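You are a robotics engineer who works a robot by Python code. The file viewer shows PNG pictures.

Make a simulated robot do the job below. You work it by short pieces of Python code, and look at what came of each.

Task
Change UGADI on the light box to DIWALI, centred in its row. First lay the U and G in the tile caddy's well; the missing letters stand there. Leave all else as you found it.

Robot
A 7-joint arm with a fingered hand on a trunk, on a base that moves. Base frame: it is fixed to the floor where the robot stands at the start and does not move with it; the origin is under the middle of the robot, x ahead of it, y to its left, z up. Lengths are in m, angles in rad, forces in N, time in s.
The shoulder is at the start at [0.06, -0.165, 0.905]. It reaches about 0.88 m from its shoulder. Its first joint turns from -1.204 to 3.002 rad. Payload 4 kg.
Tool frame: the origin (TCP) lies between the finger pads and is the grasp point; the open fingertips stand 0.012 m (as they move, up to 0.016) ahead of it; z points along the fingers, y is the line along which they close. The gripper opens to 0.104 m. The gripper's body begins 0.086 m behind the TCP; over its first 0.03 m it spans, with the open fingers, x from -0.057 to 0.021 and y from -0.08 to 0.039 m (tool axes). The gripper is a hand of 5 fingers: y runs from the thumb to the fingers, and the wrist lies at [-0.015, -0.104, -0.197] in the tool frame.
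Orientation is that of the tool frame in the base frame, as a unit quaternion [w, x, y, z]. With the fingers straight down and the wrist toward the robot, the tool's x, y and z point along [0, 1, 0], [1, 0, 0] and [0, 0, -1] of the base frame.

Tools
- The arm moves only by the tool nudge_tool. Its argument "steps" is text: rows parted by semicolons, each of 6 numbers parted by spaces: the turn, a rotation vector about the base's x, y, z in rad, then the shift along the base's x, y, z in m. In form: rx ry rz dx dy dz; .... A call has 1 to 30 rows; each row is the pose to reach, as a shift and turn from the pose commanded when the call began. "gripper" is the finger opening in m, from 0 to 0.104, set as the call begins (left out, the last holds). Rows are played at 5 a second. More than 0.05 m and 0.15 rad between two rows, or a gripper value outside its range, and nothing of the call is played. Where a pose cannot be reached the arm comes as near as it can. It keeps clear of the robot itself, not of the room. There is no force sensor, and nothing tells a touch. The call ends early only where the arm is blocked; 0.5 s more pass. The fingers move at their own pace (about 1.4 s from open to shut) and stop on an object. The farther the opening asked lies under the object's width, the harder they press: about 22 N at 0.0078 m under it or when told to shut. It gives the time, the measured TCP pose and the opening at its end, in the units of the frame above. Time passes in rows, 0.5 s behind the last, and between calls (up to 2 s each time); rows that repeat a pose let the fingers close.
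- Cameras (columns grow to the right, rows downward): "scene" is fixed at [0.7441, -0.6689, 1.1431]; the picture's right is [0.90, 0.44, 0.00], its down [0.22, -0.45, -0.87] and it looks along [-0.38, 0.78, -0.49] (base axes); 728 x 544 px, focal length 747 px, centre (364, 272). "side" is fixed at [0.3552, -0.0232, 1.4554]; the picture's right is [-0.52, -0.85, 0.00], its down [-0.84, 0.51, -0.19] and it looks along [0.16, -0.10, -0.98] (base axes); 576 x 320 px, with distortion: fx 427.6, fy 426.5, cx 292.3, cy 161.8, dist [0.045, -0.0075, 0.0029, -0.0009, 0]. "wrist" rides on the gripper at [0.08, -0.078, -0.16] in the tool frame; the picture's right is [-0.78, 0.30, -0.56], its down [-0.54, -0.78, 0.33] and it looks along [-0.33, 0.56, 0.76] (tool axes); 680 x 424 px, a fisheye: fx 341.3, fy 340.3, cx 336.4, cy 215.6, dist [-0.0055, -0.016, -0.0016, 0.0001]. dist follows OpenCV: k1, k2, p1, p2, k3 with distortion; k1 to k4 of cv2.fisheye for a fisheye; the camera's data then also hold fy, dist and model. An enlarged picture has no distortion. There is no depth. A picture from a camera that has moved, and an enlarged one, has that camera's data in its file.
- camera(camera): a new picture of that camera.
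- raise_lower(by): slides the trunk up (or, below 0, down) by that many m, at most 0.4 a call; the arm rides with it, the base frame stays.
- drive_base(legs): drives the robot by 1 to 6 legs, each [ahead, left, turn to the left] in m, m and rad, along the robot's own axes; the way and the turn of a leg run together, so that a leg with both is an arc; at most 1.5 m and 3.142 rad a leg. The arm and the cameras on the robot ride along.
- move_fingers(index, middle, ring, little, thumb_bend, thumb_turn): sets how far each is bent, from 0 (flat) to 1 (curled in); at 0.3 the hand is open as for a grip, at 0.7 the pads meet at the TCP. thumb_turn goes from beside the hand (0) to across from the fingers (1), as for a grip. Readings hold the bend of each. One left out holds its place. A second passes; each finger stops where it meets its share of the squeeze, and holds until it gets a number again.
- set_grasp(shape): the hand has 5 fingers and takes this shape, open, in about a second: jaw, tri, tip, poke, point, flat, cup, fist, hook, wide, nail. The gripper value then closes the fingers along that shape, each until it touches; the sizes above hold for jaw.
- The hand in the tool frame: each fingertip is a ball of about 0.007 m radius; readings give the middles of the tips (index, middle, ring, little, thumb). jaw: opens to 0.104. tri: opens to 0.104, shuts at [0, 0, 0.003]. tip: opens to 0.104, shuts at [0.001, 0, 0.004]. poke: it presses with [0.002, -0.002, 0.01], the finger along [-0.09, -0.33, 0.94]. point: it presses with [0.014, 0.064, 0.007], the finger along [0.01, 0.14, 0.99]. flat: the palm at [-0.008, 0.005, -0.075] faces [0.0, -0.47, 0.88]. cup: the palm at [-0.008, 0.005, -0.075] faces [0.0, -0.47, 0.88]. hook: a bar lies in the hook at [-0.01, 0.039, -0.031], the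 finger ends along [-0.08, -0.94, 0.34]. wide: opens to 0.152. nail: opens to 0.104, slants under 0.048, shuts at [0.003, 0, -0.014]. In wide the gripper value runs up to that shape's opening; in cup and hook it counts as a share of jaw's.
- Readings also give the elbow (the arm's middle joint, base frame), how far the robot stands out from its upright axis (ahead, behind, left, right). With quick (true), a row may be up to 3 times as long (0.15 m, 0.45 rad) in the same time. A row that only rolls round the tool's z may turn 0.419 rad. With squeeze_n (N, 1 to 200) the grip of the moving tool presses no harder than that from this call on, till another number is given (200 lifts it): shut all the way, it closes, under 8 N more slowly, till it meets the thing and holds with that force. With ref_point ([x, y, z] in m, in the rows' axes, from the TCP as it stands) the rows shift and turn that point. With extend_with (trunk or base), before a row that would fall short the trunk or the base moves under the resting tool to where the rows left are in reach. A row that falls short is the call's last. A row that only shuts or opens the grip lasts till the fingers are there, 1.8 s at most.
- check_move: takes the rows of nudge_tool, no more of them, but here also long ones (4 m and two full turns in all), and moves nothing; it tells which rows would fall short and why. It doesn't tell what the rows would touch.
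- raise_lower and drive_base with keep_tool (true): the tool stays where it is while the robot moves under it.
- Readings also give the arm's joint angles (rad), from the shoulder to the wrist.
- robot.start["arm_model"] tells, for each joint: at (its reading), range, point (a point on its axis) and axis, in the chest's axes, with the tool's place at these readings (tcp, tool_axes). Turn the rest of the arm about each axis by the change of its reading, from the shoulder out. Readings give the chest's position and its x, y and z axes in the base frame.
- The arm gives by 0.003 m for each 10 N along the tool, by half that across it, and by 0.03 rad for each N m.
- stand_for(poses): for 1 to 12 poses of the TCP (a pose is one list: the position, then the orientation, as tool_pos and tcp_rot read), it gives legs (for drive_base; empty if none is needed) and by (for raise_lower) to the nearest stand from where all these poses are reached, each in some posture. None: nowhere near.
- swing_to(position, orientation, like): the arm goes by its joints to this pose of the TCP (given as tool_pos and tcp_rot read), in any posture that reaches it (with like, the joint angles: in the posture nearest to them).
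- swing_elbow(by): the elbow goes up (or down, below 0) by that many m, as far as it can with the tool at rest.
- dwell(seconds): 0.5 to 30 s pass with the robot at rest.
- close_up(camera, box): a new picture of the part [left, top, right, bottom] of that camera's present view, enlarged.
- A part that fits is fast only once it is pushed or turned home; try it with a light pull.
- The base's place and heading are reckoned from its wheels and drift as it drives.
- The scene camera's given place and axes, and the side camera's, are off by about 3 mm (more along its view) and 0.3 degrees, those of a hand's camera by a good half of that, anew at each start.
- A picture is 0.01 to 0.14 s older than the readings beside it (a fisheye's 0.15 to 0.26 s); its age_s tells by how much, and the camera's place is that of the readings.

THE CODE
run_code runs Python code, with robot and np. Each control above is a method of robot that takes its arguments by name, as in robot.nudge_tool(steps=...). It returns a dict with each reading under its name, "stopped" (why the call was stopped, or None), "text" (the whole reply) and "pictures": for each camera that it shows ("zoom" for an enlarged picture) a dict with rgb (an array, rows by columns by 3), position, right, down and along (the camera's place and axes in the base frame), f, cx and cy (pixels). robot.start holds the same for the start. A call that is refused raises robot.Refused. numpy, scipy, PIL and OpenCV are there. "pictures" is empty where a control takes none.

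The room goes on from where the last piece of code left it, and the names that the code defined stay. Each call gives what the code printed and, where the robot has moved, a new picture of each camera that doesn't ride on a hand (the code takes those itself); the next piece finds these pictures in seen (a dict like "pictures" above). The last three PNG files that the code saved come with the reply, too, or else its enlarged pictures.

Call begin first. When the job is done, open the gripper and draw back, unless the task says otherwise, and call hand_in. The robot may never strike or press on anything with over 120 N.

Request:
begin()

```text
The code runs in /workdir/runs/start0.
t: 0.0
tool_pos: [0.3948, -0.3402, 0.822]
tcp_rot: [-0.001, 0.707, 0.707, 0.001]
finger_gap: 0.1035
shape: jaw
bend: [0.3, 0.3, 0.3, 0.3, 0.3, 0.97]
fingertips: [[0.0064, 0.0579, 0.0027], [-0.0108, 0.0589, 0.0034], [-0.0272, 0.0592, 0.0001], [-0.0432, 0.0574, -0.0186], [0.0002, -0.059, 0.0023]]
joint angles: [0.009, 1.311, 0.6, 2.26, 1.375, -1.663, 0.527]
elbow: [0.0779, -0.4995, 0.8283]
trunk travel left (down, up): [-0.4, 0.51]
robot x, y, heading: [0.0014, 0.0001, -0.003]
stands out: [0.471, 0.24, 0.24, 0.574]
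chest position: [0.0015, -0.0037, 0.9049]
chest axes: [[1.0, 0.0, -0.0011], [0.0, 1.0, 0.0037], [0.0011, -0.0037, 1.0]]
at 0 s; pictures: scene, side
```

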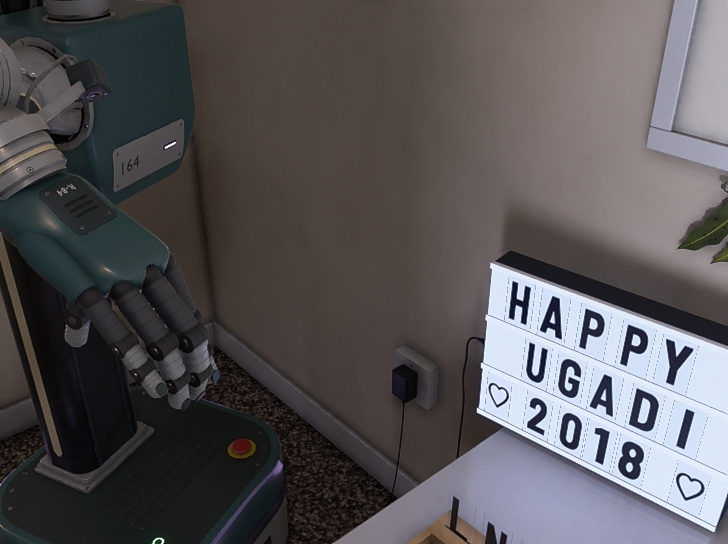

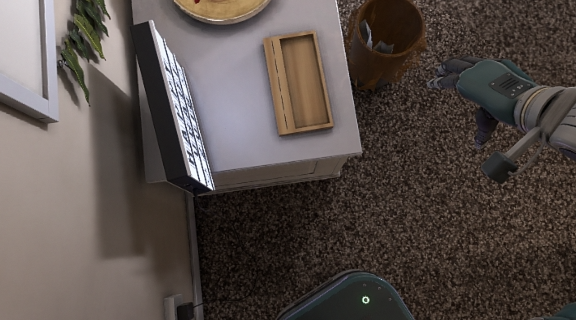

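```python
import json
for k,v in robot.start.items():
    if k!='pictures': print(k, v)
for k,p in robot.start['pictures'].items():
    print(k,{a:b for a,b in p.items() if a!='rgb'})
from PIL import Image
def sv(p,name):
    Image.fromarray(p['rgb']).save(name)
r=robot.close_up(camera='scene',box=[450,230,728,544]); sv(r['pictures']['zoom'],'a.png'); z1=r['pictures']['zoom']
print({a:b for a,b in z1.items() if a!='rgb'})
r=robot.close_up(camera='side',box=[110,0,380,210]); sv(r['pictures']['zoom'],'b.png'); z2=r['pictures']['zoom']
r=robot.camera(camera='wrist'); sv(r['pictures']['wrist'],'c.png'); print({a:b for a,b in r['pictures']['wrist'].items() if a!='rgb'})
```

```text
stopped None
text t: 0.0
tool_pos: [0.3948, -0.3402, 0.822]
tcp_rot: [-0.001, 0.707, 0.707, 0.001]
finger_gap: 0.1035
shape: jaw
bend: [0.3, 0.3, 0.3, 0.3, 0.3, 0.97]
fingertips: [[0.0064, 0.0579, 0.0027], [-0.0108, 0.0589, 0.0034], [-0.0272, 0.0592, 0.0001], [-0.0432, 0.0574, -0.0186], [0.0002, -0.059, 0.0023]]
joint angles: [0.009, 1.311, 0.6, 2.26, 1.375, -1.663, 0.527]
elbow: [0.0779, -0.4995, 0.8283]
trunk travel left (down, up): [-0.4, 0.51]
robot x, y, heading: [0.0014, 0.0001, -0.003]
stands out: [0.471, 0.24, 0.24, 0.574]
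chest position: [0.0015, -0.0037, 0.9049]
chest axes: [[1.0, 0.0, -0.0011], [0.0, 1.0, 0.0037], [0.0011, -0.0037, 1.0]]
t 0.0
tool_pos [0.3948, -0.3402, 0.822]
tcp_rot [-0.001, 0.707, 0.707, 0.001]
finger_gap 0.1035
shape jaw
bend [0.3, 0.3, 0.3, 0.3, 0.3, 0.97]
fingertips [[0.0064, 0.0579, 0.0027], [-0.0108, 0.0589, 0.0034], [-0.0272, 0.0592, 0.0001], [-0.0432, 0.0574, -0.0186], [0.0002, -0.059, 0.0023]]
joint angles [0.009, 1.311, 0.6, 2.26, 1.375, -1.663, 0.527]
elbow [0.0779, -0.4995, 0.8283]
trunk travel left (down, up) [-0.4, 0.51]
robot x, y, heading [0.0014, 0.0001, -0.003]
stands out [0.471, 0.24, 0.24, 0.574]
chest position [0.0015, -0.0037, 0.9049]
chest axes [[1.0, 0.0, -0.0011], [0.0, 1.0, 0.0037], [0.0011, -0.0037, 1.0]]
arm_model {'at': [0.00942, 1.31144, 0.5997, 2.26107, 1.3748, -1.66347, 0.52761], 'range': [[-1.15192, 2.96706], [-0.40143, 2.56563], [-2.56563, 2.56563], [0.03491, 2.51327], [-2.86234, 2.86234], [-2.00713, 2.00713], [-3.00197, 3.00197]], 'point': [[0.059, -0.0916, 0.0003], [0.059, -0.1616, 0.0006], [0.0593, -0.2603, -0.0252], [0.0763, -0.4934, -0.0743], [0.1514, -0.4584, -0.0108], [0.2885, -0.3482, 0.1173], [0.3217, -0.3485, 0.0734]], 'axis': [[0.0, -1.0, 0.0037], [-0.9999, 0.0, -0.0104], [0.0027, -0.9675, -0.2528], [-0.5727, -0.2087, 0.7927], [0.6304, 0.5061, 0.5887], [0.4025, -0.8615, 0.3096], [0.6026, -0.0053, -0.7981]], 'slides': [False, False, False, False, False, False, False], 'tcp': [0.3932, -0.3346, -0.08], 'tool_axes': [[-0.0009, 1.0, -0.0072], [1.0, 0.0009, 0.0009], [0.0009, -0.0072, -1.0]]}
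scene {'position': array([ 0.7441, -0.6689,  1.1431]), 'right': array([0.8995, 0.437 , 0.    ]), 'down': array([ 0.2163, -0.4452, -0.8689]), 'along': array([-0.3797,  0.7816, -0.4949]), 'f': 747.3, 'cx': 364.0, 'cy': 272.0, 'age_s': 0.102}
wrist {'position': array([ 0.3166, -0.2612,  0.9821]), 'right': array([ 0.2981, -0.7744,  0.5582]), 'down': array([-0.776 , -0.5371, -0.3308]), 'along': array([ 0.556 , -0.3345, -0.761 ]), 'f': 341.3, 'cx': 336.4, 'cy': 215.6, 'fy': 340.3, 'dist': array([-0.0055, -0.016 , -0.0016,  0.0001]), 'model': 'fisheye', 'age_s': 0.183}
side {'position': array([ 0.3552, -0.0232,  1.4554]), 'right': array([-0.5199, -0.8542,  0.    ]), 'down': array([-0.839 ,  0.5106, -0.188 ]), 'along': array([ 0.1606, -0.0977, -0.9822]), 'f': 427.6, 'cx': 292.3, 'cy': 161.8, 'fy': 426.5, 'dist': array([ 0.045 , -0.0075,  0.0029, -0.0009,  0.    ]), 'model': 'radial', 'age_s': 0.113}
{'position': array([ 0.7441, -0.6689,  1.1431]), 'right': array([0.8995, 0.437 , 0.    ]), 'down': array([ 0.2163, -0.4452, -0.8689]), 'along': array([-0.3797,  0.7816, -0.4949]), 'f': 1294.7, 'cx': 97.4, 'cy': 72.8, 'age_s': 0.102}
{'position': array([ 0.3166, -0.2612,  0.9821]), 'right': array([ 0.2981, -0.7744,  0.5582]), 'down': array([-0.776 , -0.5371, -0.3308]), 'along': array([ 0.556 , -0.3345, -0.761 ]), 'f': 341.3, 'cx': 336.4, 'cy': 215.6, 'fy': 340.3, 'dist': array([-0.0055, -0.016 , -0.0016,  0.0001]), 'model': 'fisheye', 'age_s': 0.183}
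at 0 s; pictures: a.png, b.png, c.png
```

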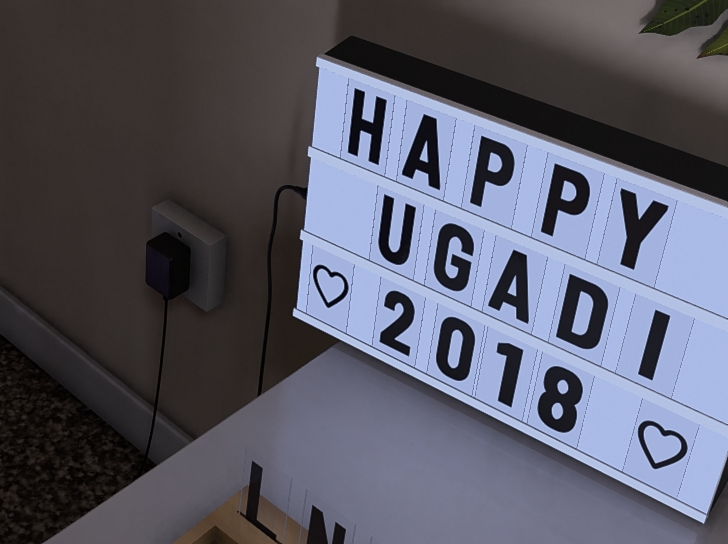

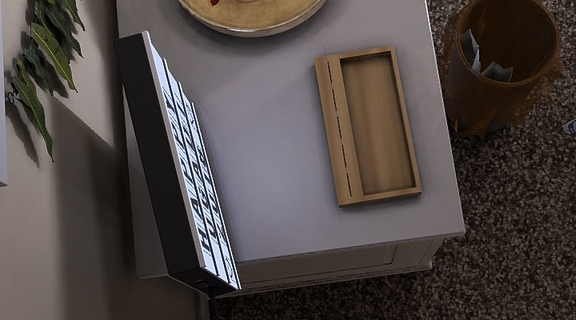

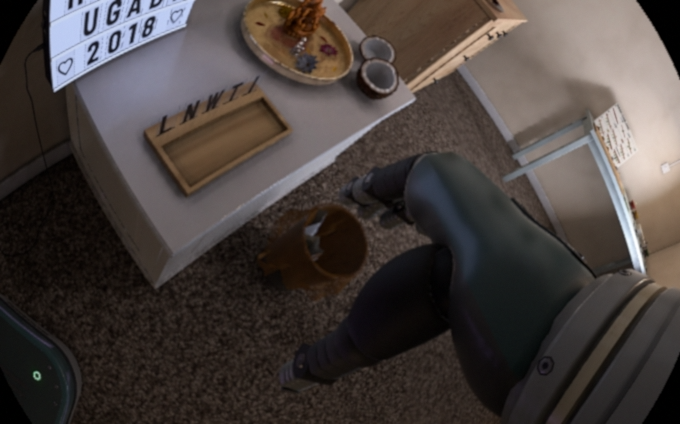

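```python
r=robot.close_up(camera='scene',box=[465,240,605,440]); sv(r['pictures']['zoom'],'a.png'); z1=r['pictures']['zoom']
r=robot.close_up(camera='scene',box=[400,450,560,544]); sv(r['pictures']['zoom'],'b.png'); z2=r['pictures']['zoom']
r=robot.close_up(camera='wrist',box=[130,60,310,210]); sv(r['pictures']['zoom'],'c.png'); z3=r['pictures']['zoom']
for z in (z1,z2,z3): print({a:b for a,b in z.items() if a!='rgb'}, z['rgb'].shape)
```

```text
{'position': array([ 0.7441, -0.6689,  1.1431]), 'right': array([0.8995, 0.437 , 0.    ]), 'down': array([ 0.2163, -0.4452, -0.8689]), 'along': array([-0.3797,  0.7816, -0.4949]), 'f': 2032.7, 'cx': -101.1, 'cy': 87.0, 'age_s': 0.102} (544, 728, 3)
{'position': array([ 0.7441, -0.6689,  1.1431]), 'right': array([0.8995, 0.437 , 0.    ]), 'down': array([ 0.2163, -0.4452, -0.8689]), 'along': array([-0.3797,  0.7816, -0.4949]), 'f': 3400.3, 'cx': -163.8, 'cy': -693.6, 'age_s': 0.102} (544, 728, 3)
{'position': array([ 0.3166, -0.2612,  0.9821]), 'right': array([ 0.2981, -0.7744,  0.5582]), 'down': array([-0.776 , -0.5371, -0.3308]), 'along': array([ 0.556 , -0.3345, -0.761 ]), 'f': 987.7, 'cx': 756.2, 'cy': 634.0, 'age_s': 0.183} (680, 680, 3)
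at 0 s; pictures: a.png, b.png, c.png
```

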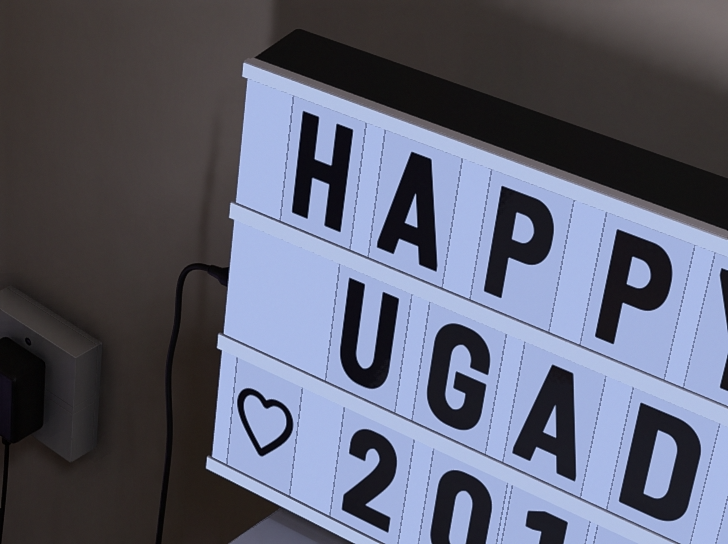

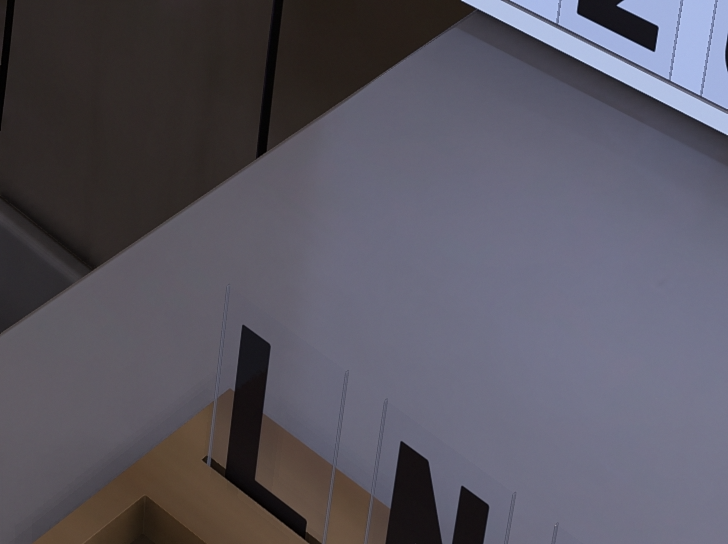

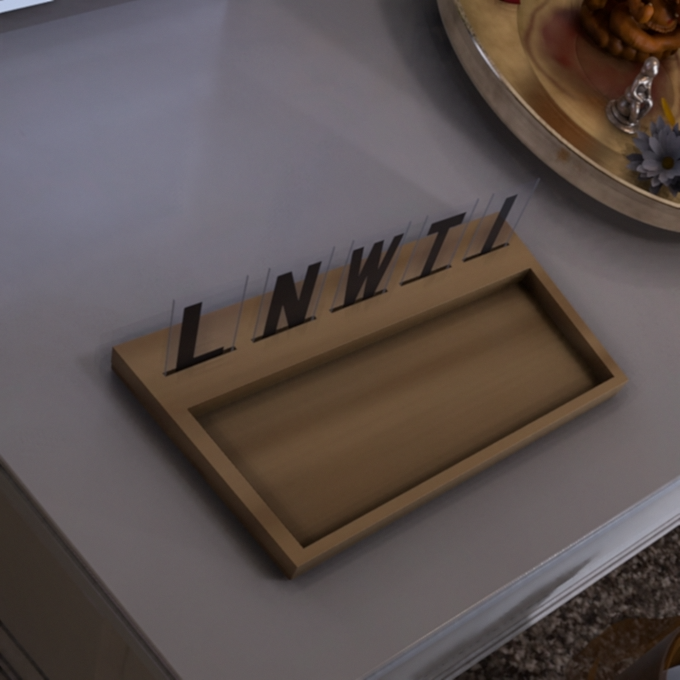

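```python
import cv2
def ray(p,u,v):
    m=p.get('model')
    if m=='fisheye':
        K=np.array([[p['f'],0,p['cx']],[0,p['fy'],p['cy']],[0,0,1]])
        x,y=cv2.fisheye.undistortPoints(np.array([[[u,v]]],float),K,np.array(p['dist'],float)).ravel()
    elif m=='radial':
        K=np.array([[p['f'],0,p['cx']],[0,p['fy'],p['cy']],[0,0,1]])
        x,y=cv2.undistortPoints(np.array([[[u,v]]],float),K,np.array(p['dist'],float)).ravel()
    else:
        x,y=(u-p['cx'])/p['f'],(v-p['cy'])/p['f']
    d=x*np.array(p['right'])+y*np.array(p['down'])+np.array(p['along'])
    return np.array(p['position']),d/np.linalg.norm(d)
def proj(p,X):
    X=np.atleast_2d(np.array(X,float))-p['position']
    c=np.stack([X@p['right'],X@p['down'],X@p['along']],1)
    m=p.get('model')
    if m=='fisheye':
        rr=np.hypot(c[:,0],c[:,1]); th=np.arctan2(rr,c[:,2]); k=p['dist']
        td=th*(1+k[0]*th**2+k[1]*th**4+k[2]*th**6+k[3]*th**8)
        return np.stack([p['cx']+p['f']*td*c[:,0]/rr,p['cy']+p['fy']*td*c[:,1]/rr],1)
    if m=='radial':
        K=np.array([[p['f'],0,p['cx']],[0,p['fy'],p['cy']],[0,0,1]])
        return cv2.projectPoints(c,np.zeros(3),np.zeros(3),K,np.array(p['dist'],float))[0].reshape(-1,2)
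    return np.stack([p['cx']+p['f']*c[:,0]/c[:,2],p['cy']+p['f']*c[:,1]/c[:,2]],1)
def tri(*obs):
    A=np.zeros((3,3));b=np.zeros(3);rs=[]
    for p,u,v in obs:
        o,d=ray(p,u,v);M=np.eye(3)-np.outer(d,d);A+=M;b+=M@o;rs.append((o,M))
    X=np.linalg.solve(A,b)
    return X,[round(float(np.linalg.norm(M@(X-o))),4) for o,M in rs]
def onplane(p,u,v,P0,n):
    o,d=ray(p,u,v);n=np.array(n,float);return o+d*((np.array(P0)-o)@n)/(d@n)
def onz(p,u,v,z): return onplane(p,u,v,[0,0,z],[0,0,1])
def zoom(cam,box,name=None):
    z=robot.close_up(camera=cam,box=[float(b) for b in box])['pictures']['zoom']
    if name: sv(z,name)
    return z
np.set_printoptions(precision=4,suppress=True)
s1=zoom('side',[150,140,246,210],'a.png')
s2=zoom('side',[115,5,211,75],'b.png')
s3=zoom('side',[200,20,400,150],'c.png')
```

```text
at 0 s; pictures: a.png, b.png, c.png
```

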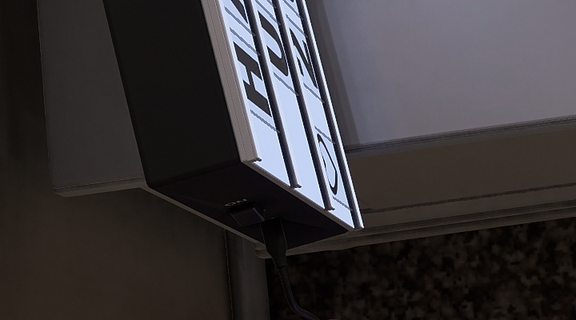

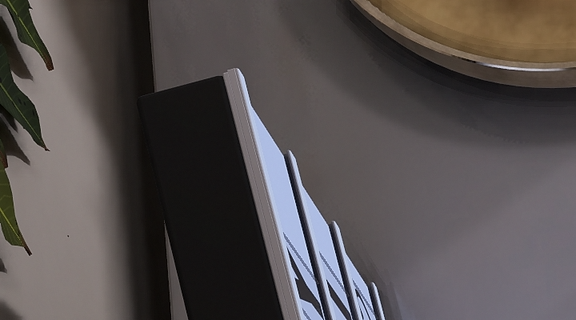

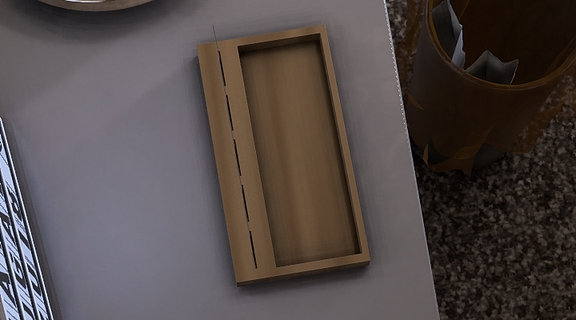

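```python
for a,b in [((243,63),(256,160)),((230,206),(298,186)),((218,336),(331,209)),((206,459),(362,226))]:
    print(tri((z1,*a),(s1,*b)))
print('top back left',tri((z1,296,29),(s1,146,183)))
print('caddy BL',tri((z2,229,389),(s3,236,283),(z3,113,347)))
print('caddy well BL',tri((z2,146,496),(s3,276,268),(z3,187,409)))
print('caddy FL',tri((s3,370,260),(z3,296,566)))
print('caddy FR',tri((s3,325,25),(z3,627,377)))
print('caddy well BR',tri((s3,237,45),(z3,532,267)))
print('slot L left',tri((z2,203,459),(s3,256,268),(z3,165,374)))
print('slot I right',tri((s3,219,51),(z3,509,244)))
W0=robot.start['pictures']['wrist'];S0=robot.start['pictures']['side'];C0=robot.start['pictures']['scene']
print('cab corner',tri((S0,361,152),(W0,171,252)))
```

```text
(array([0.5461, 0.0655, 0.7288]), [0.0018, 0.0018])
(array([0.5464, 0.0646, 0.6578]), [0.0021, 0.0021])
(array([0.5464, 0.0648, 0.5874]), [0.0022, 0.0022])
(array([0.5467, 0.0631, 0.517 ]), [0.0023, 0.0023])
top back left (array([0.5587, 0.1044, 0.7295]), [0.0007, 0.0007])
caddy BL (array([ 0.5765, -0.1191,  0.5278]), [0.0026, 0.0032, 0.0019])
caddy well BL (array([ 0.5701, -0.1573,  0.5277]), [0.0031, 0.0036, 0.0017])
caddy FL (array([ 0.5266, -0.2338,  0.5385]), [0.0012, 0.0012])
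caddy FR (array([ 0.7407, -0.3179,  0.5424]), [0.002, 0.002])
caddy well BR (array([ 0.7682, -0.2386,  0.5385]), [0.0013, 0.0013])
slot L left (array([ 0.5788, -0.1417,  0.5286]), [0.0024, 0.0032, 0.0021])
slot I right (array([ 0.7719, -0.2211,  0.5382]), [0.0014, 0.0014])
cab corner (array([ 0.4456, -0.2565,  0.5267]), [0.0015, 0.0015])
at 0 s; pictures: none, as the robot has not moved
```

```python
print('top front right',onz(s2,238,69,0.729),'top back right',onz(s2,139,97,0.729))
print('top front left',onz(s1,254,160,0.729),'top back left',onz(s1,146,183,0.729))
print('rail ends right',onz(s2,291,151,0.658),onz(s2,334,222,0.5874),onz(s2,374,283,0.517))
print('cab back left',onz(s1,55,195,0.515),'cab back',onz(s2,150,10,0.515), 'cab FL',onz(S0,361,152,0.515),'cab front',onz(S0,337,0,0.515))
print('plate',[onz(S0,*q,0.54) for q in [(175,2),(222,24),(270,2)]])
print('cab FR',onz(W0,415,97,0.515))
a=zoom('scene',[440,300,540,400],'a.png')
b=zoom('scene',[620,380,728,544],'b.png')
c=zoom('wrist',[230,0,430,120],'c.png')
```

```text
top front right [ 0.8346 -0.0142  0.729 ] top back right [0.8445 0.0256 0.729 ]
top front left [0.5448 0.0653 0.729 ] top back left [0.5582 0.1042 0.729 ]
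rail ends right [ 0.8346 -0.0149  0.658 ] [ 0.8344 -0.0144  0.5874] [ 0.8333 -0.0153  0.517 ]
cab back left [0.6358 0.1823 0.515 ] cab back [1.0298 0.0123 0.515 ] cab FL [ 0.448  -0.2604  0.515 ] cab front [ 0.7925 -0.4152  0.515 ]
plate [array([ 0.9719, -0.0789,  0.54  ]), array([ 0.8676, -0.1448,  0.54  ]), array([ 0.858 , -0.2683,  0.54  ])]
cab FR [ 1.1706 -0.564   0.515 ]
at 0 s; pictures: a.png, b.png, c.png
```

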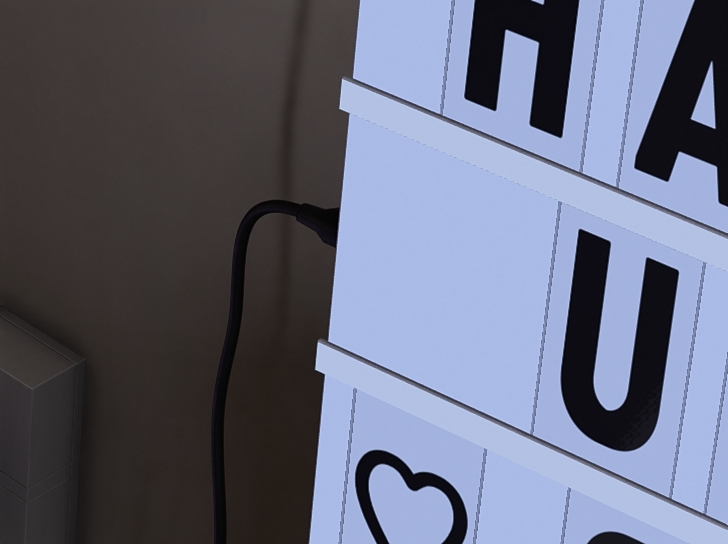

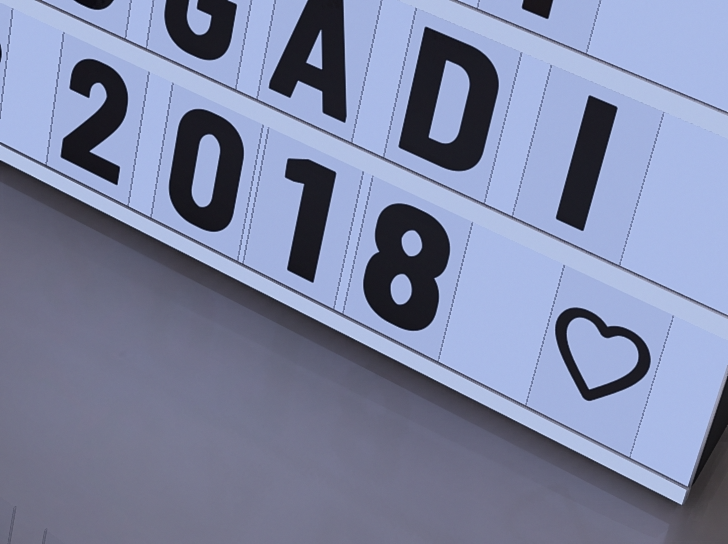

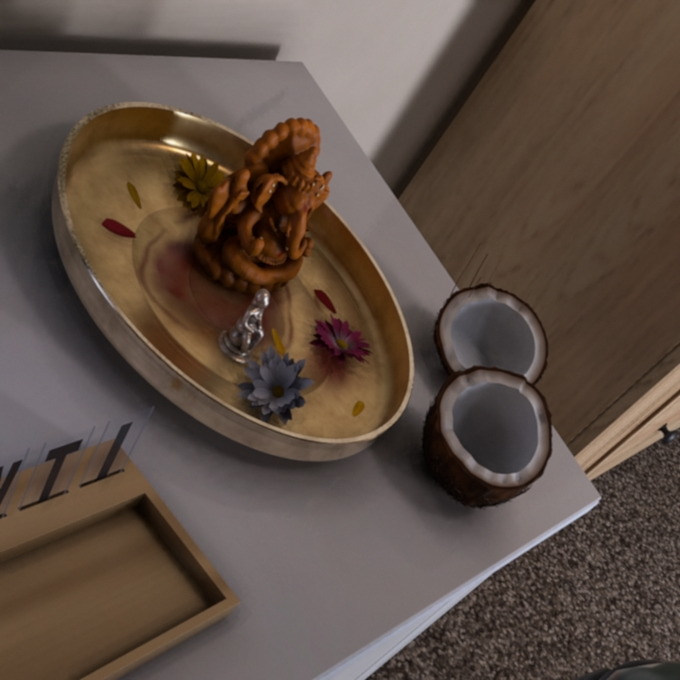

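```python
from scipy.spatial.transform import Rotation as Rot
Z=np.array([0,0,1.])
O=np.array([0.5455,0.0648,0]); E=np.array([0.8345,-0.0145,0])
U=(E-O)/np.linalg.norm(E-O); N=np.cross(U,Z)
print(U,N)
def B(u,n,z): return O+u*U+n*N+z*Z
def toB(X): X=np.array(X)-O; return np.array([X@U,X@N,X@Z])
def face(p,u,v,n=-0.003): return toB(onplane(p,u,v,B(0,n,0),N))
print('U edges',face(a,561,202),face(a,532,432),face(a,705,263),face(a,672,496))
print('face left edge',face(a,349,115),face(a,329,340))
print('rail',face(a,342,78,0),face(a,339,108,0),face(a,318,340,0),face(a,316,369,0))
print('I edges',face(b,551,67),face(b,513,215),face(b,664,114),face(b,621,264))
print('bottom right',face(b,688,487,0),face(b,683,504,0))
print('plug',toB(tri((a,338,228),(s1,272,235))[0]),toB(tri((a,297,210),(s1,280,266))[0]))
print('switch', toB(onplane(s1,232,205,O,U)),toB(onplane(s1,258,220,O,U)))
print('bin rim',tri((S0,390,25),(W0,330,242)))
def Rth(th,U_=None):
    U_=U if U_ is None else U_
    N_=np.cross(U_,Z)
    t=np.radians(th); z=-np.cos(t)*Z+np.sin(t)*U_; y=-N_; x=np.cross(y,z)
    return np.stack([x,y,z],1)
def quat(R):
    q=Rot.from_matrix(R).as_quat(); return [float(q[3]),float(q[0]),float(q[1]),float(q[2])]
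def mat(q): return Rot.from_quat([q[1],q[2],q[3],q[0]]).as_matrix()
def pose(P,R): return [float(x) for x in P]+quat(R)
pl=pose(B(-0.012,0,0.635),Rth(55)); pr=pose(B(0.33,0,0.635),Rth(-30)); pc=pose([0.76,-0.216,0.575],Rth(-30))
for ps in ([pl],[pr],[pc],[pl,pr,pc]):
    print(robot.stand_for(poses=ps)['text'])
```

```text
[ 0.9644 -0.2646  0.    ] [-0.2646 -0.9644  0.    ]
U edges [ 0.0572 -0.003   0.6516] [ 0.0574 -0.003   0.5907] [ 0.0912 -0.003   0.6518] [ 0.0918 -0.003   0.5911]
face left edge [ 0.0042 -0.003   0.6506] [ 0.0047 -0.003   0.5898]
rail [0.0033 0.     0.6613] [0.0033 0.     0.6535] [ 0.0037 -0.      0.591 ] [ 0.0039 -0.      0.5829]
I edges [ 0.2298 -0.003   0.6524] [ 0.2301 -0.003   0.5923] [ 0.2639 -0.003   0.6529] [ 0.2642 -0.003   0.5928]
bottom right [ 0.3014 -0.      0.5239] [ 0.3016 -0.      0.5164]
plug [-0.0079 -0.0239  0.6039] [-0.021  -0.0248  0.6022]
switch [-0.     -0.0277  0.6529] [-0.     -0.028   0.6048]
bin rim (array([ 0.7425, -0.5838,  0.2965]), [0.0106, 0.0106])
legs: []
by: 0.0
legs: [[0.225, -0.075, 0.0], [0.0, 0.0, 1.047]]
by: -0.1
legs: [[0.225, -0.075, 0.0], [0.0, 0.0, 0.262]]
by: -0.1
legs: [[0.225, -0.075, 0.0], [0.0, 0.0, 0.524]]
by: 0.0
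at 0 s; pictures: scene, side
```

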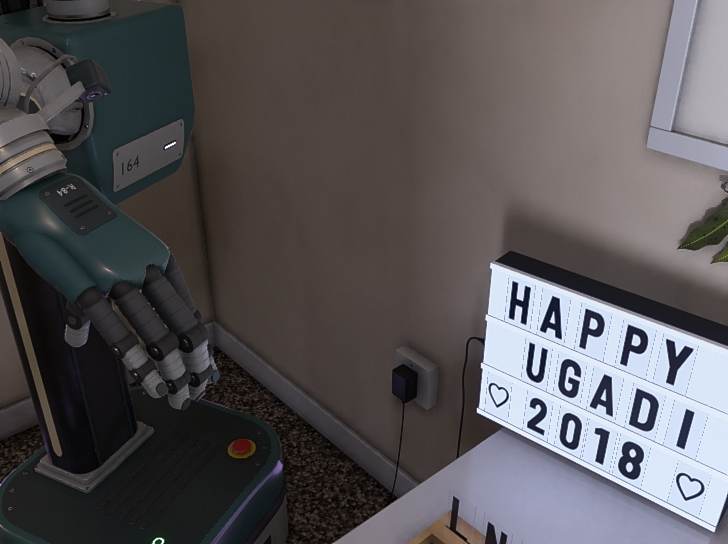

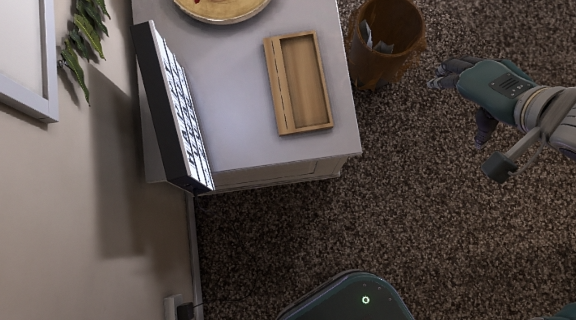

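```python
from PIL import ImageDraw
def rd(r,full=False):
    global last
    last=r
    s=f"t={r['t']} pos={r['tool_pos']} B={toB(r['tool_pos'])} gap={r['finger_gap']} stopped={r['stopped']}"
    if full: s+=f"\n bend={r['bend']} tips={r['fingertips']}\n q={r['joint angles']} elbow={r['elbow']} base={r['robot x, y, heading']} chest={r['chest position']}"
    print(s); return r
def tile_imgs(ims,name,cols=2,scale=1.0):
    h=max(i.shape[0] for i in ims);w=max(i.shape[1] for i in ims)
    rows=(len(ims)+cols-1)//cols
    M=np.zeros((rows*h,cols*w,3),np.uint8)
    for k,i in enumerate(ims): M[(k//cols)*h:(k//cols)*h+i.shape[0],(k%cols)*w:(k%cols)*w+i.shape[1]]=i
    im=Image.fromarray(M)
    if scale!=1: im=im.resize((int(im.width*scale),int(im.height*scale)),Image.LANCZOS)
    im.save(name)
ims=[];ims2=[]
for sh in ['tip','tri','nail','poke','point']:
    r=rd(robot.set_grasp(shape=sh),True)
    if sh in('tip','tri','nail'):
        r=rd(robot.nudge_tool(steps='0 0 0 0 0 0',gripper=0.015),True)
    ims.append(zoom('scene',[20,220,260,440])['rgb'])
    ims2.append(robot.camera(camera='wrist')['pictures']['wrist']['rgb'])
tile_imgs(ims,'a.png',3,0.7); tile_imgs(ims2,'b.png',3,0.7)
print(r['text'])
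```

```text
t=0.9 pos=[0.395, -0.3403, 0.8223] B=[-0.0379  0.4305  0.8223] gap=0.1028 stopped=None
 bend=[0.31, 0.9, 0.92, 0.92, 0.3, 0.97] tips=[[0.0005, 0.0582, 0.0028], [-0.0086, -0.0032, -0.0427], [-0.0252, -0.0085, -0.0502], [-0.0369, -0.0088, -0.0558], [0.0002, -0.059, 0.0023]]
 q=[0.01, 1.314, 0.599, 2.258, 1.377, -1.663, 0.529] elbow=[0.0789, -0.4952, 0.8303] base=[0.0014, 0.0001, -0.003] chest=[0.0014, -0.0037, 0.9049]
t=4.0 pos=[0.3943, -0.3403, 0.822] B=[-0.0386  0.4307  0.822 ] gap=0.0156 stopped=None
 bend=[0.64, 0.93, 0.95, 0.96, 0.64, 1.0] tips=[[0.0, 0.0144, 0.0046], [-0.0098, -0.0032, -0.0472], [-0.0245, -0.0072, -0.0551], [-0.0379, -0.0091, -0.0606], [0.0001, -0.014, 0.0026]]
 q=[0.01, 1.312, 0.6, 2.262, 1.379, -1.665, 0.531] elbow=[0.0789, -0.4952, 0.8303] base=[0.0014, 0.0001, -0.003] chest=[0.0014, -0.0037, 0.9049]
t=4.8 pos=[0.3943, -0.3401, 0.822] B=[-0.0387  0.4305  0.822 ] gap=0.0956 stopped=None
 bend=[0.31, 0.35, 0.95, 0.96, 0.3, 0.98] tips=[[0.0082, 0.0572, 0.0035], [-0.0103, 0.053, 0.0039], [-0.0245, -0.0072, -0.0551], [-0.0379, -0.0091, -0.0606], [-0.0003, -0.058, 0.0018]]
 q=[0.01, 1.314, 0.6, 2.262, 1.379, -1.665, 0.531] elbow=[0.0789, -0.4952, 0.8303] base=[0.0014, 0.0001, -0.003] chest=[0.0015, -0.0037, 0.9049]
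t=7.3 pos=[0.3943, -0.3402, 0.822] B=[-0.0386  0.4306  0.822 ] gap=0.0137 stopped=None
 bend=[0.68, 0.68, 0.96, 0.97, 0.65, 1.0] tips=[[0.0087, 0.0123, 0.003], [-0.0087, 0.0104, 0.0032], [-0.0251, -0.0071, -0.0561], [-0.0354, -0.0079, -0.0637], [0.0013, -0.0092, 0.0009]]
 q=[0.01, 1.314, 0.6, 2.262, 1.379, -1.665, 0.531] elbow=[0.0789, -0.4952, 0.8303] base=[0.0014, 0.0001, -0.003] chest=[0.0014, -0.0037, 0.9049]
t=8.2 pos=[0.3943, -0.3402, 0.822] B=[-0.0386  0.4306  0.822 ] gap=0.0992 stopped=None
 bend=[0.32, 0.9, 0.95, 0.96, 0.33, 0.97] tips=[[0.0005, 0.0548, 0.0037], [-0.0096, -0.0039, -0.0421], [-0.0251, -0.0069, -0.0546], [-0.0354, -0.0077, -0.0626], [-0.0008, -0.0577, 0.002]]
 q=[0.01, 1.314, 0.6, 2.262, 1.379, -1.665, 0.531] elbow=[0.0789, -0.4952, 0.8303] base=[0.0014, 0.0001, -0.003] chest=[0.0014, -0.0037, 0.9049]
t=10.6 pos=[0.3943, -0.3402, 0.822] B=[-0.0386  0.4306  0.822 ] gap=0.014 stopped=None
 bend=[0.73, 0.93, 0.95, 0.96, 0.5, 1.0] tips=[[0.003, 0.0144, -0.0138], [-0.0082, -0.0035, -0.0481], [-0.0253, -0.0073, -0.0561], [-0.0354, -0.0077, -0.0626], [0.0035, -0.0144, -0.0154]]
 q=[0.01, 1.314, 0.6, 2.262, 1.379, -1.665, 0.531] elbow=[0.0789, -0.4952, 0.8303] base=[0.0014, 0.0001, -0.003] chest=[0.0014, -0.0037, 0.9049]
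t=12.2 pos=[0.3942, -0.3401, 0.8221] B=[-0.0388  0.4305  0.8221] gap=0.0 stopped=None
 bend=[0.68, 0.91, 0.92, 0.93, 1.0, 0.92] tips=[[0.0014, 0.0037, 0.0037], [-0.0084, -0.0042, -0.0439], [-0.0243, -0.0064, -0.05], [-0.0375, -0.0093, -0.057], [0.0125, 0.0003, -0.039]]
 q=[0.01, 1.312, 0.6, 2.262, 1.379, -1.665, 0.531] elbow=[0.0797, -0.497, 0.8299] base=[0.0014, 0.0001, -0.003] chest=[0.0014, -0.0037, 0.9049]
t=13.8 pos=[0.3942, -0.3401, 0.8221] B=[-0.0388  0.4305  0.8221] gap=0.0 stopped=None
 bend=[0.29, 0.96, 0.97, 0.96, 0.97, 0.58] tips=[[0.0134, 0.0594, 0.0026], [-0.0093, -0.0074, -0.0518], [-0.0249, -0.0112, -0.0582], [-0.0369, -0.0098, -0.061], [0.0187, 0.0329, -0.0266]]
 q=[0.01, 1.314, 0.6, 2.262, 1.379, -1.665, 0.531] elbow=[0.0788, -0.4981, 0.8336] base=[0.0014, 0.0001, -0.003] chest=[0.0014, -0.0037, 0.9049]
t: 13.8
tool_pos: [0.3942, -0.3401, 0.8221]
tcp_rot: [-0.002, 0.707, 0.707, 0.001]
finger_gap: 0.0
shape: point
bend: [0.29, 0.96, 0.97, 0.96, 0.97, 0.58]
fingertips: [[0.0134, 0.0594, 0.0026], [-0.0093, -0.0074, -0.0518], [-0.0249, -0.0112, -0.0582], [-0.0369, -0.0098, -0.061], [0.0187, 0.0329, -0.0266]]
joint angles: [0.01, 1.314, 0.6, 2.262, 1.379, -1.665, 0.531]
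elbow: [0.0788, -0.4981, 0.8336]
trunk travel left (down, up): [-0.4, 0.51]
robot x, y, heading: [0.0014, 0.0001, -0.003]
stands out: [0.464, 0.24, 0.24, 0.574]
chest position: [0.0014, -0.0037, 0.9049]
chest axes: [[1.0, 0.0, -0.001], [0.0, 1.0, 0.0037], [0.001, -0.0037, 1.0]]
at 14 s; pictures: scene, side, a.png, b.png
```

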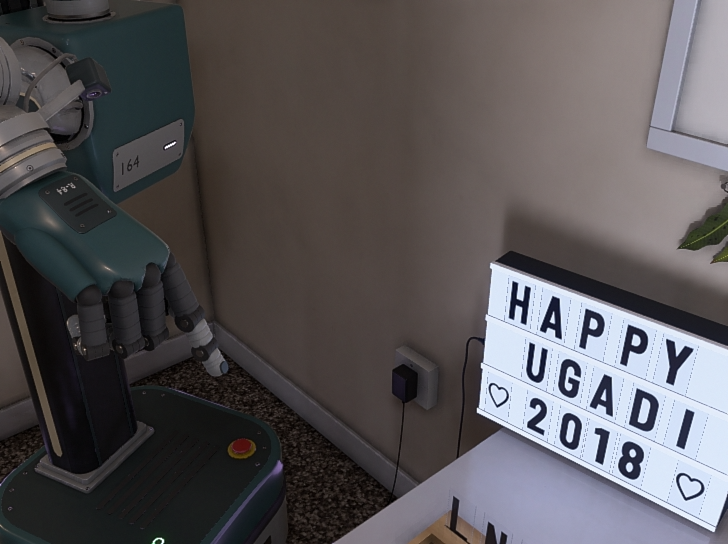

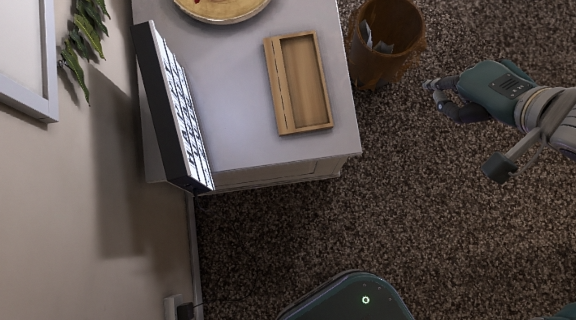

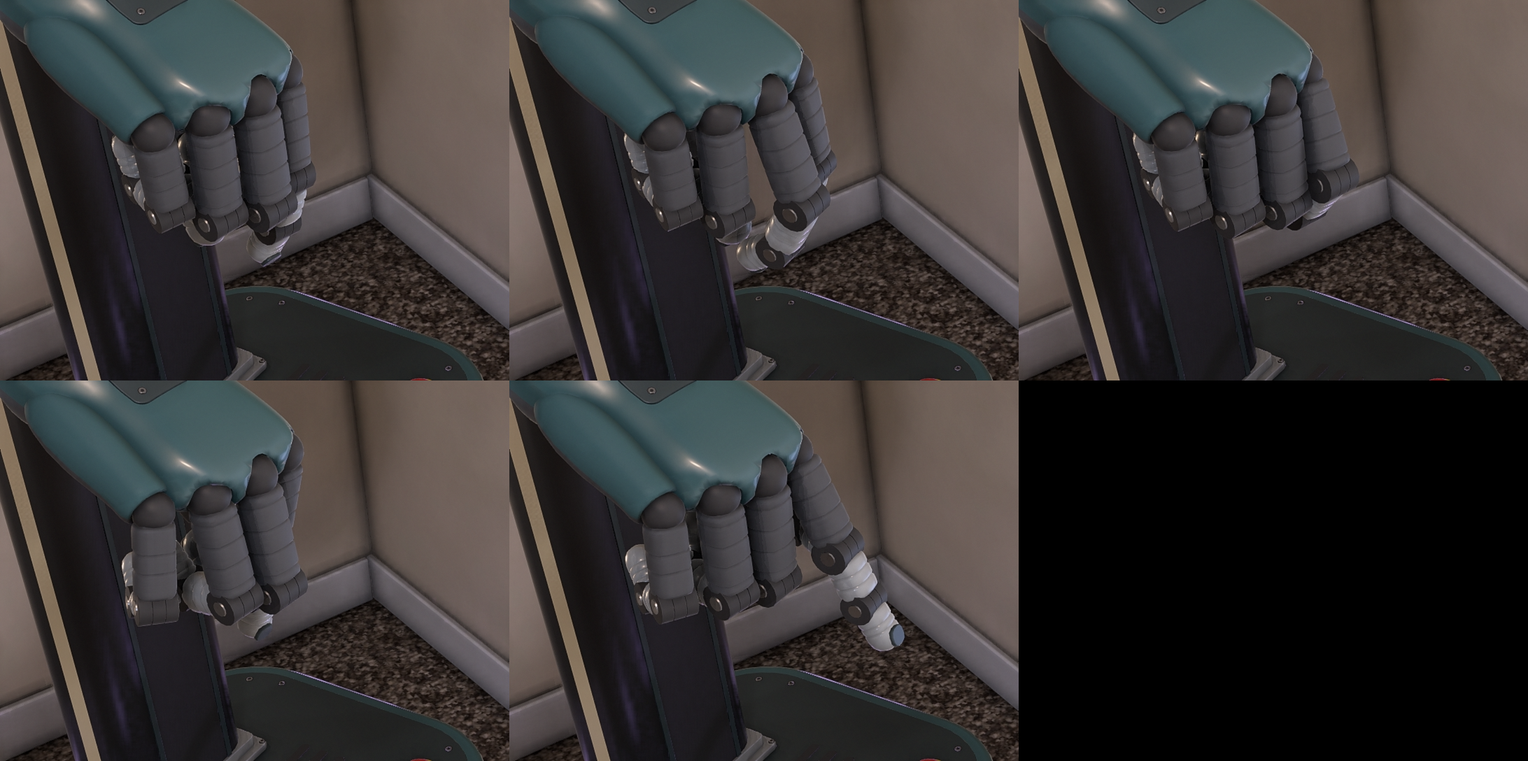

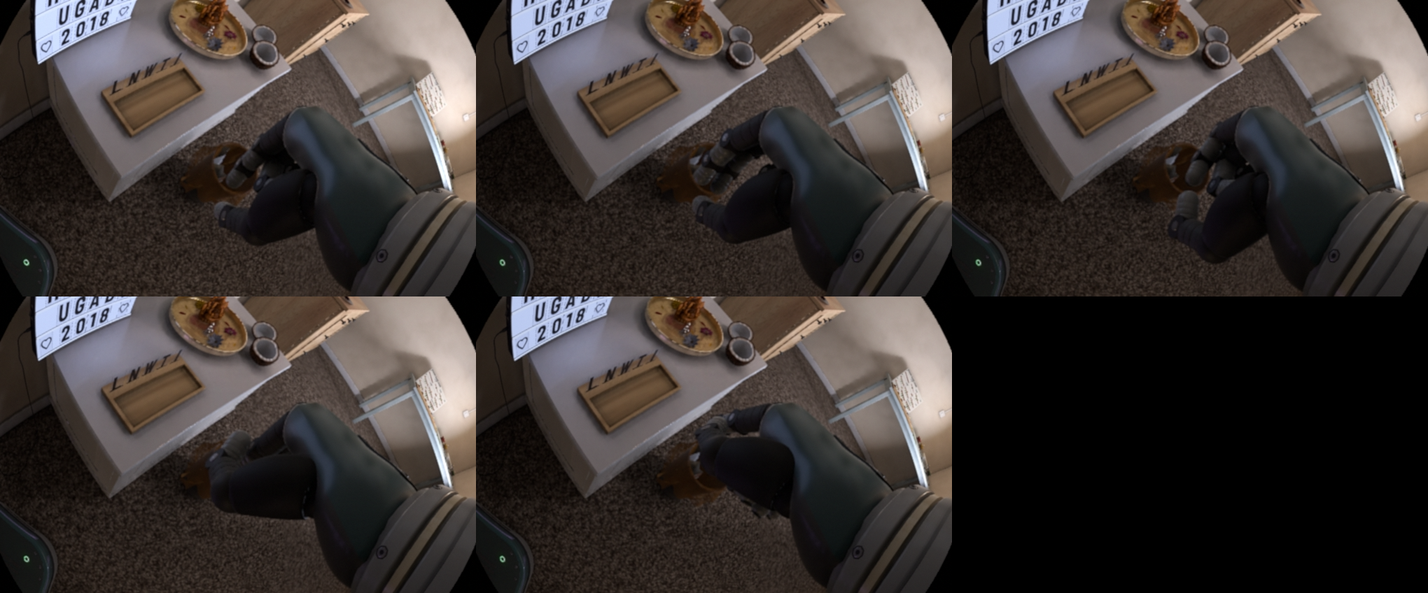

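```python
def sync(r=None):
    global Pc,Rc
    r=r or last
    Pc=np.array(r['tool_pos'],float); Rc=mat(r['tcp_rot'])
def rows_to(wps,step=0.03,astep=0.1):
    rows=[];P0,R0=Pc,Rc
    for P1,R1 in wps:
        P1=np.array(P1,float); R1=R0 if R1 is None else R1
        rv=Rot.from_matrix(R1@R0.T).as_rotvec()
        n=max(1,int(np.ceil(max(np.linalg.norm(P1-P0)/step,np.linalg.norm(rv)/astep)-1e-9)))
        for i in range(1,n+1):
            s=i/n; rows.append((P0+(P1-P0)*s,Rot.from_rotvec(rv*s).as_matrix()@R0))
        P0,R0=P1,R1
    return rows
def fmt(rows):
    return '; '.join(' '.join(f'{x:.5f}' for x in np.r_[Rot.from_matrix(R@Rc.T).as_rotvec(),P-Pc]) for P,R in rows)
def play(rows,quiet=False,**kw):
    global Pc,Rc,last
    for i in range(0,len(rows),30):
        ch=rows[i:i+30]
        r=robot.nudge_tool(steps=fmt(ch),**kw); last=r
        Pc,Rc=ch[-1]
        err=np.array(r['tool_pos'])-Pc; ae=np.linalg.norm(Rot.from_matrix(mat(r['tcp_rot'])@Rc.T).as_rotvec())
        if r['stopped'] or np.linalg.norm(err)>0.006 or ae>0.05:
            print(r['text']); sync(r); raise RuntimeError('move fell short')
    if not quiet: print(f"t={r['t']} B={toB(r['tool_pos'])} err(mm u,n,z)={np.round(1000*np.array([err@U,err@N,err[2]]),1)} aerr={ae:.3f} gap={r['finger_gap']}")
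    return r
def go(P,R=None,step=0.03,astep=0.1,**kw): return play(rows_to([(P,R)],step,astep),**kw)
def path(wps,step=0.03,astep=0.1,**kw): return play(rows_to(wps,step,astep),**kw)
def chk(wps):
    rows=rows_to(wps,0.2,0.5); print(robot.check_move(steps=fmt(rows))['text'])
def wrist(name=None):
    p=robot.camera(camera='wrist')['pictures']['wrist']
    if name: sv(p,name)
    return p
sync()
for bnd in (0.0,0.1,0.2):
    r=rd(robot.move_fingers(index=bnd),True)
r=rd(robot.move_fingers(index=0.1),True)
sv(zoom('scene',[20,220,280,440]),'a.png'); wrist('b.png');
```

```text
t=15.1 pos=[0.3943, -0.3401, 0.822] B=[-0.0387  0.4305  0.822 ] gap=0.0389 stopped=None
 bend=[0.11, 1.0, 1.0, 1.0, 1.0, 0.87] tips=[[0.0096, 0.0839, -0.0112], [-0.0097, -0.0069, -0.0569], [-0.024, -0.0098, -0.0629], [-0.0353, -0.0093, -0.0672], [0.0174, 0.0328, -0.0292]]
 q=[0.01, 1.314, 0.6, 2.262, 1.379, -1.665, 0.531] elbow=[0.0788, -0.4981, 0.8336] base=[0.0014, 0.0001, -0.003] chest=[0.0015, -0.0037, 0.9049]
t=16.2 pos=[0.3943, -0.3402, 0.822] B=[-0.0386  0.4306  0.822 ] gap=0.0396 stopped=None
 bend=[0.09, 1.0, 1.0, 1.0, 1.0, 0.87] tips=[[0.0091, 0.0855, -0.0117], [-0.0097, -0.0069, -0.0569], [-0.024, -0.0098, -0.0629], [-0.0353, -0.0093, -0.0672], [0.0174, 0.0328, -0.0292]]
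 q=[0.01, 1.314, 0.6, 2.262, 1.379, -1.665, 0.531] elbow=[0.0788, -0.4981, 0.8336] base=[0.0014, 0.0001, -0.003] chest=[0.0015, -0.0037, 0.9049]
t=17.1 pos=[0.3943, -0.3402, 0.822] B=[-0.0386  0.4306  0.822 ] gap=0.0323 stopped=None
 bend=[0.21, 1.0, 1.0, 1.0, 1.0, 0.87] tips=[[0.0068, 0.0723, -0.0041], [-0.0097, -0.0069, -0.0569], [-0.024, -0.0098, -0.0629], [-0.0353, -0.0093, -0.0672], [0.0174, 0.0328, -0.0292]]
 q=[0.01, 1.314, 0.6, 2.262, 1.379, -1.665, 0.531] elbow=[0.0788, -0.4981, 0.8336] base=[0.0014, 0.0001, -0.003] chest=[0.0015, -0.0037, 0.9049]
t=18.4 pos=[0.3943, -0.3401, 0.822] B=[-0.0387  0.4305  0.822 ] gap=0.041 stopped=None
 bend=[0.09, 1.0, 1.0, 1.0, 1.0, 0.87] tips=[[0.009, 0.0872, -0.0138], [-0.0097, -0.0069, -0.0569], [-0.024, -0.0098, -0.0629], [-0.0353, -0.0093, -0.0672], [0.0174, 0.0328, -0.0292]]
 q=[0.01, 1.314, 0.6, 2.262, 1.379, -1.665, 0.531] elbow=[0.0788, -0.4981, 0.8336] base=[0.0014, 0.0001, -0.003] chest=[0.0015, -0.0037, 0.9049]
at 18 s; pictures: scene, side, a.png, b.png
```

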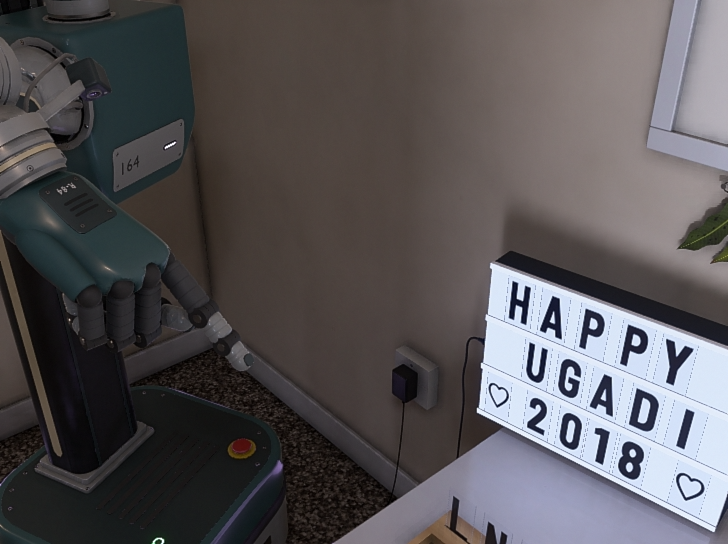

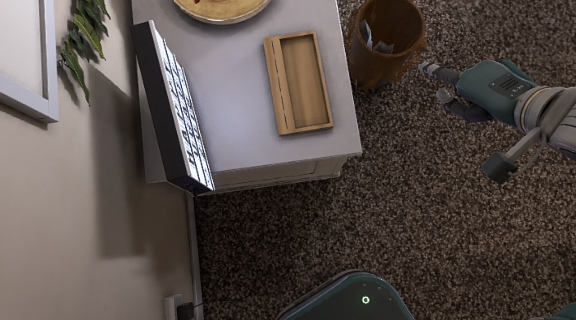

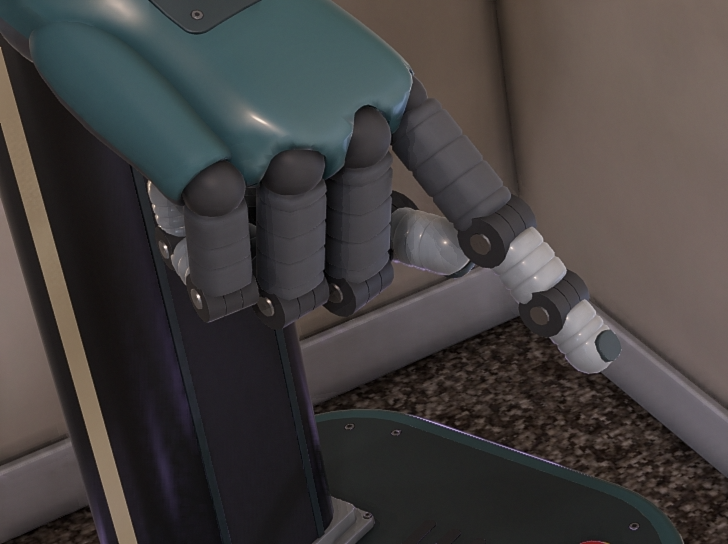

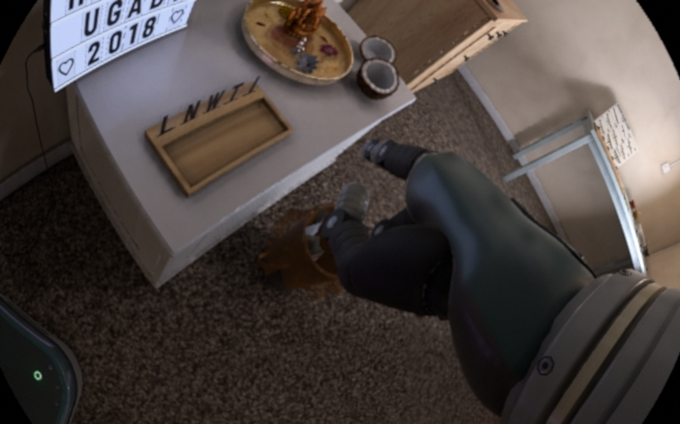

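```python
def Rslide(yaw=20,roll=30):
    R0=np.stack([Z,U,-N],1)
    R=Rot.from_rotvec(Z*np.radians(yaw)).as_matrix()@R0
    return Rot.from_rotvec(-N*np.radians(roll)).as_matrix()@R
Rs=Rslide(); TIP=np.array([0.009,0.086,-0.013])
def showpts(P,R):
    for nm,v in dict(tip=TIP,wrist=[-0.015,-0.104,-0.197],cam=[0.08,-0.078,-0.16],little=[-0.058,0.03,-0.03],thumb=[0.028,0.03,-0.02]).items():
        print(nm,toB(P+R@np.array(v)),P+R@np.array(v))
def tipP(u,n,z,R=None): return B(u,n,z)-(Rs if R is None else R)@TIP
showpts(tipP(0.075,0.06,0.62),Rs)
wps=[(tipP(0.075,0.16,0.72),Rs),(tipP(0.075,0.06,0.62),Rs),(tipP(-0.01,0.004,0.62),Rs),(tipP(0.3,0.004,0.62),Rs)]
chk(wps)
```

```text
tip [0.075 0.06  0.62 ] [ 0.6019 -0.0129  0.62  ]
wrist [-0.0371  0.2979  0.657 ] [ 0.4309 -0.2126  0.657 ]
cam [0.0206 0.2542 0.7334] [ 0.4981 -0.1858  0.7334]
little [0.001  0.0951 0.5854] [ 0.5213 -0.0272  0.5854]
thumb [0.041  0.0857 0.6616] [ 0.5624 -0.0287  0.6616]
every row is in reach
fingertips at the last pose, as now bent (base frame): [[0.835, -0.019, 0.62], [0.745, -0.07, 0.64], [0.736, -0.074, 0.629], [0.73, -0.076, 0.618], [0.792, -0.041, 0.65]]
at 18 s; pictures: scene, side
```

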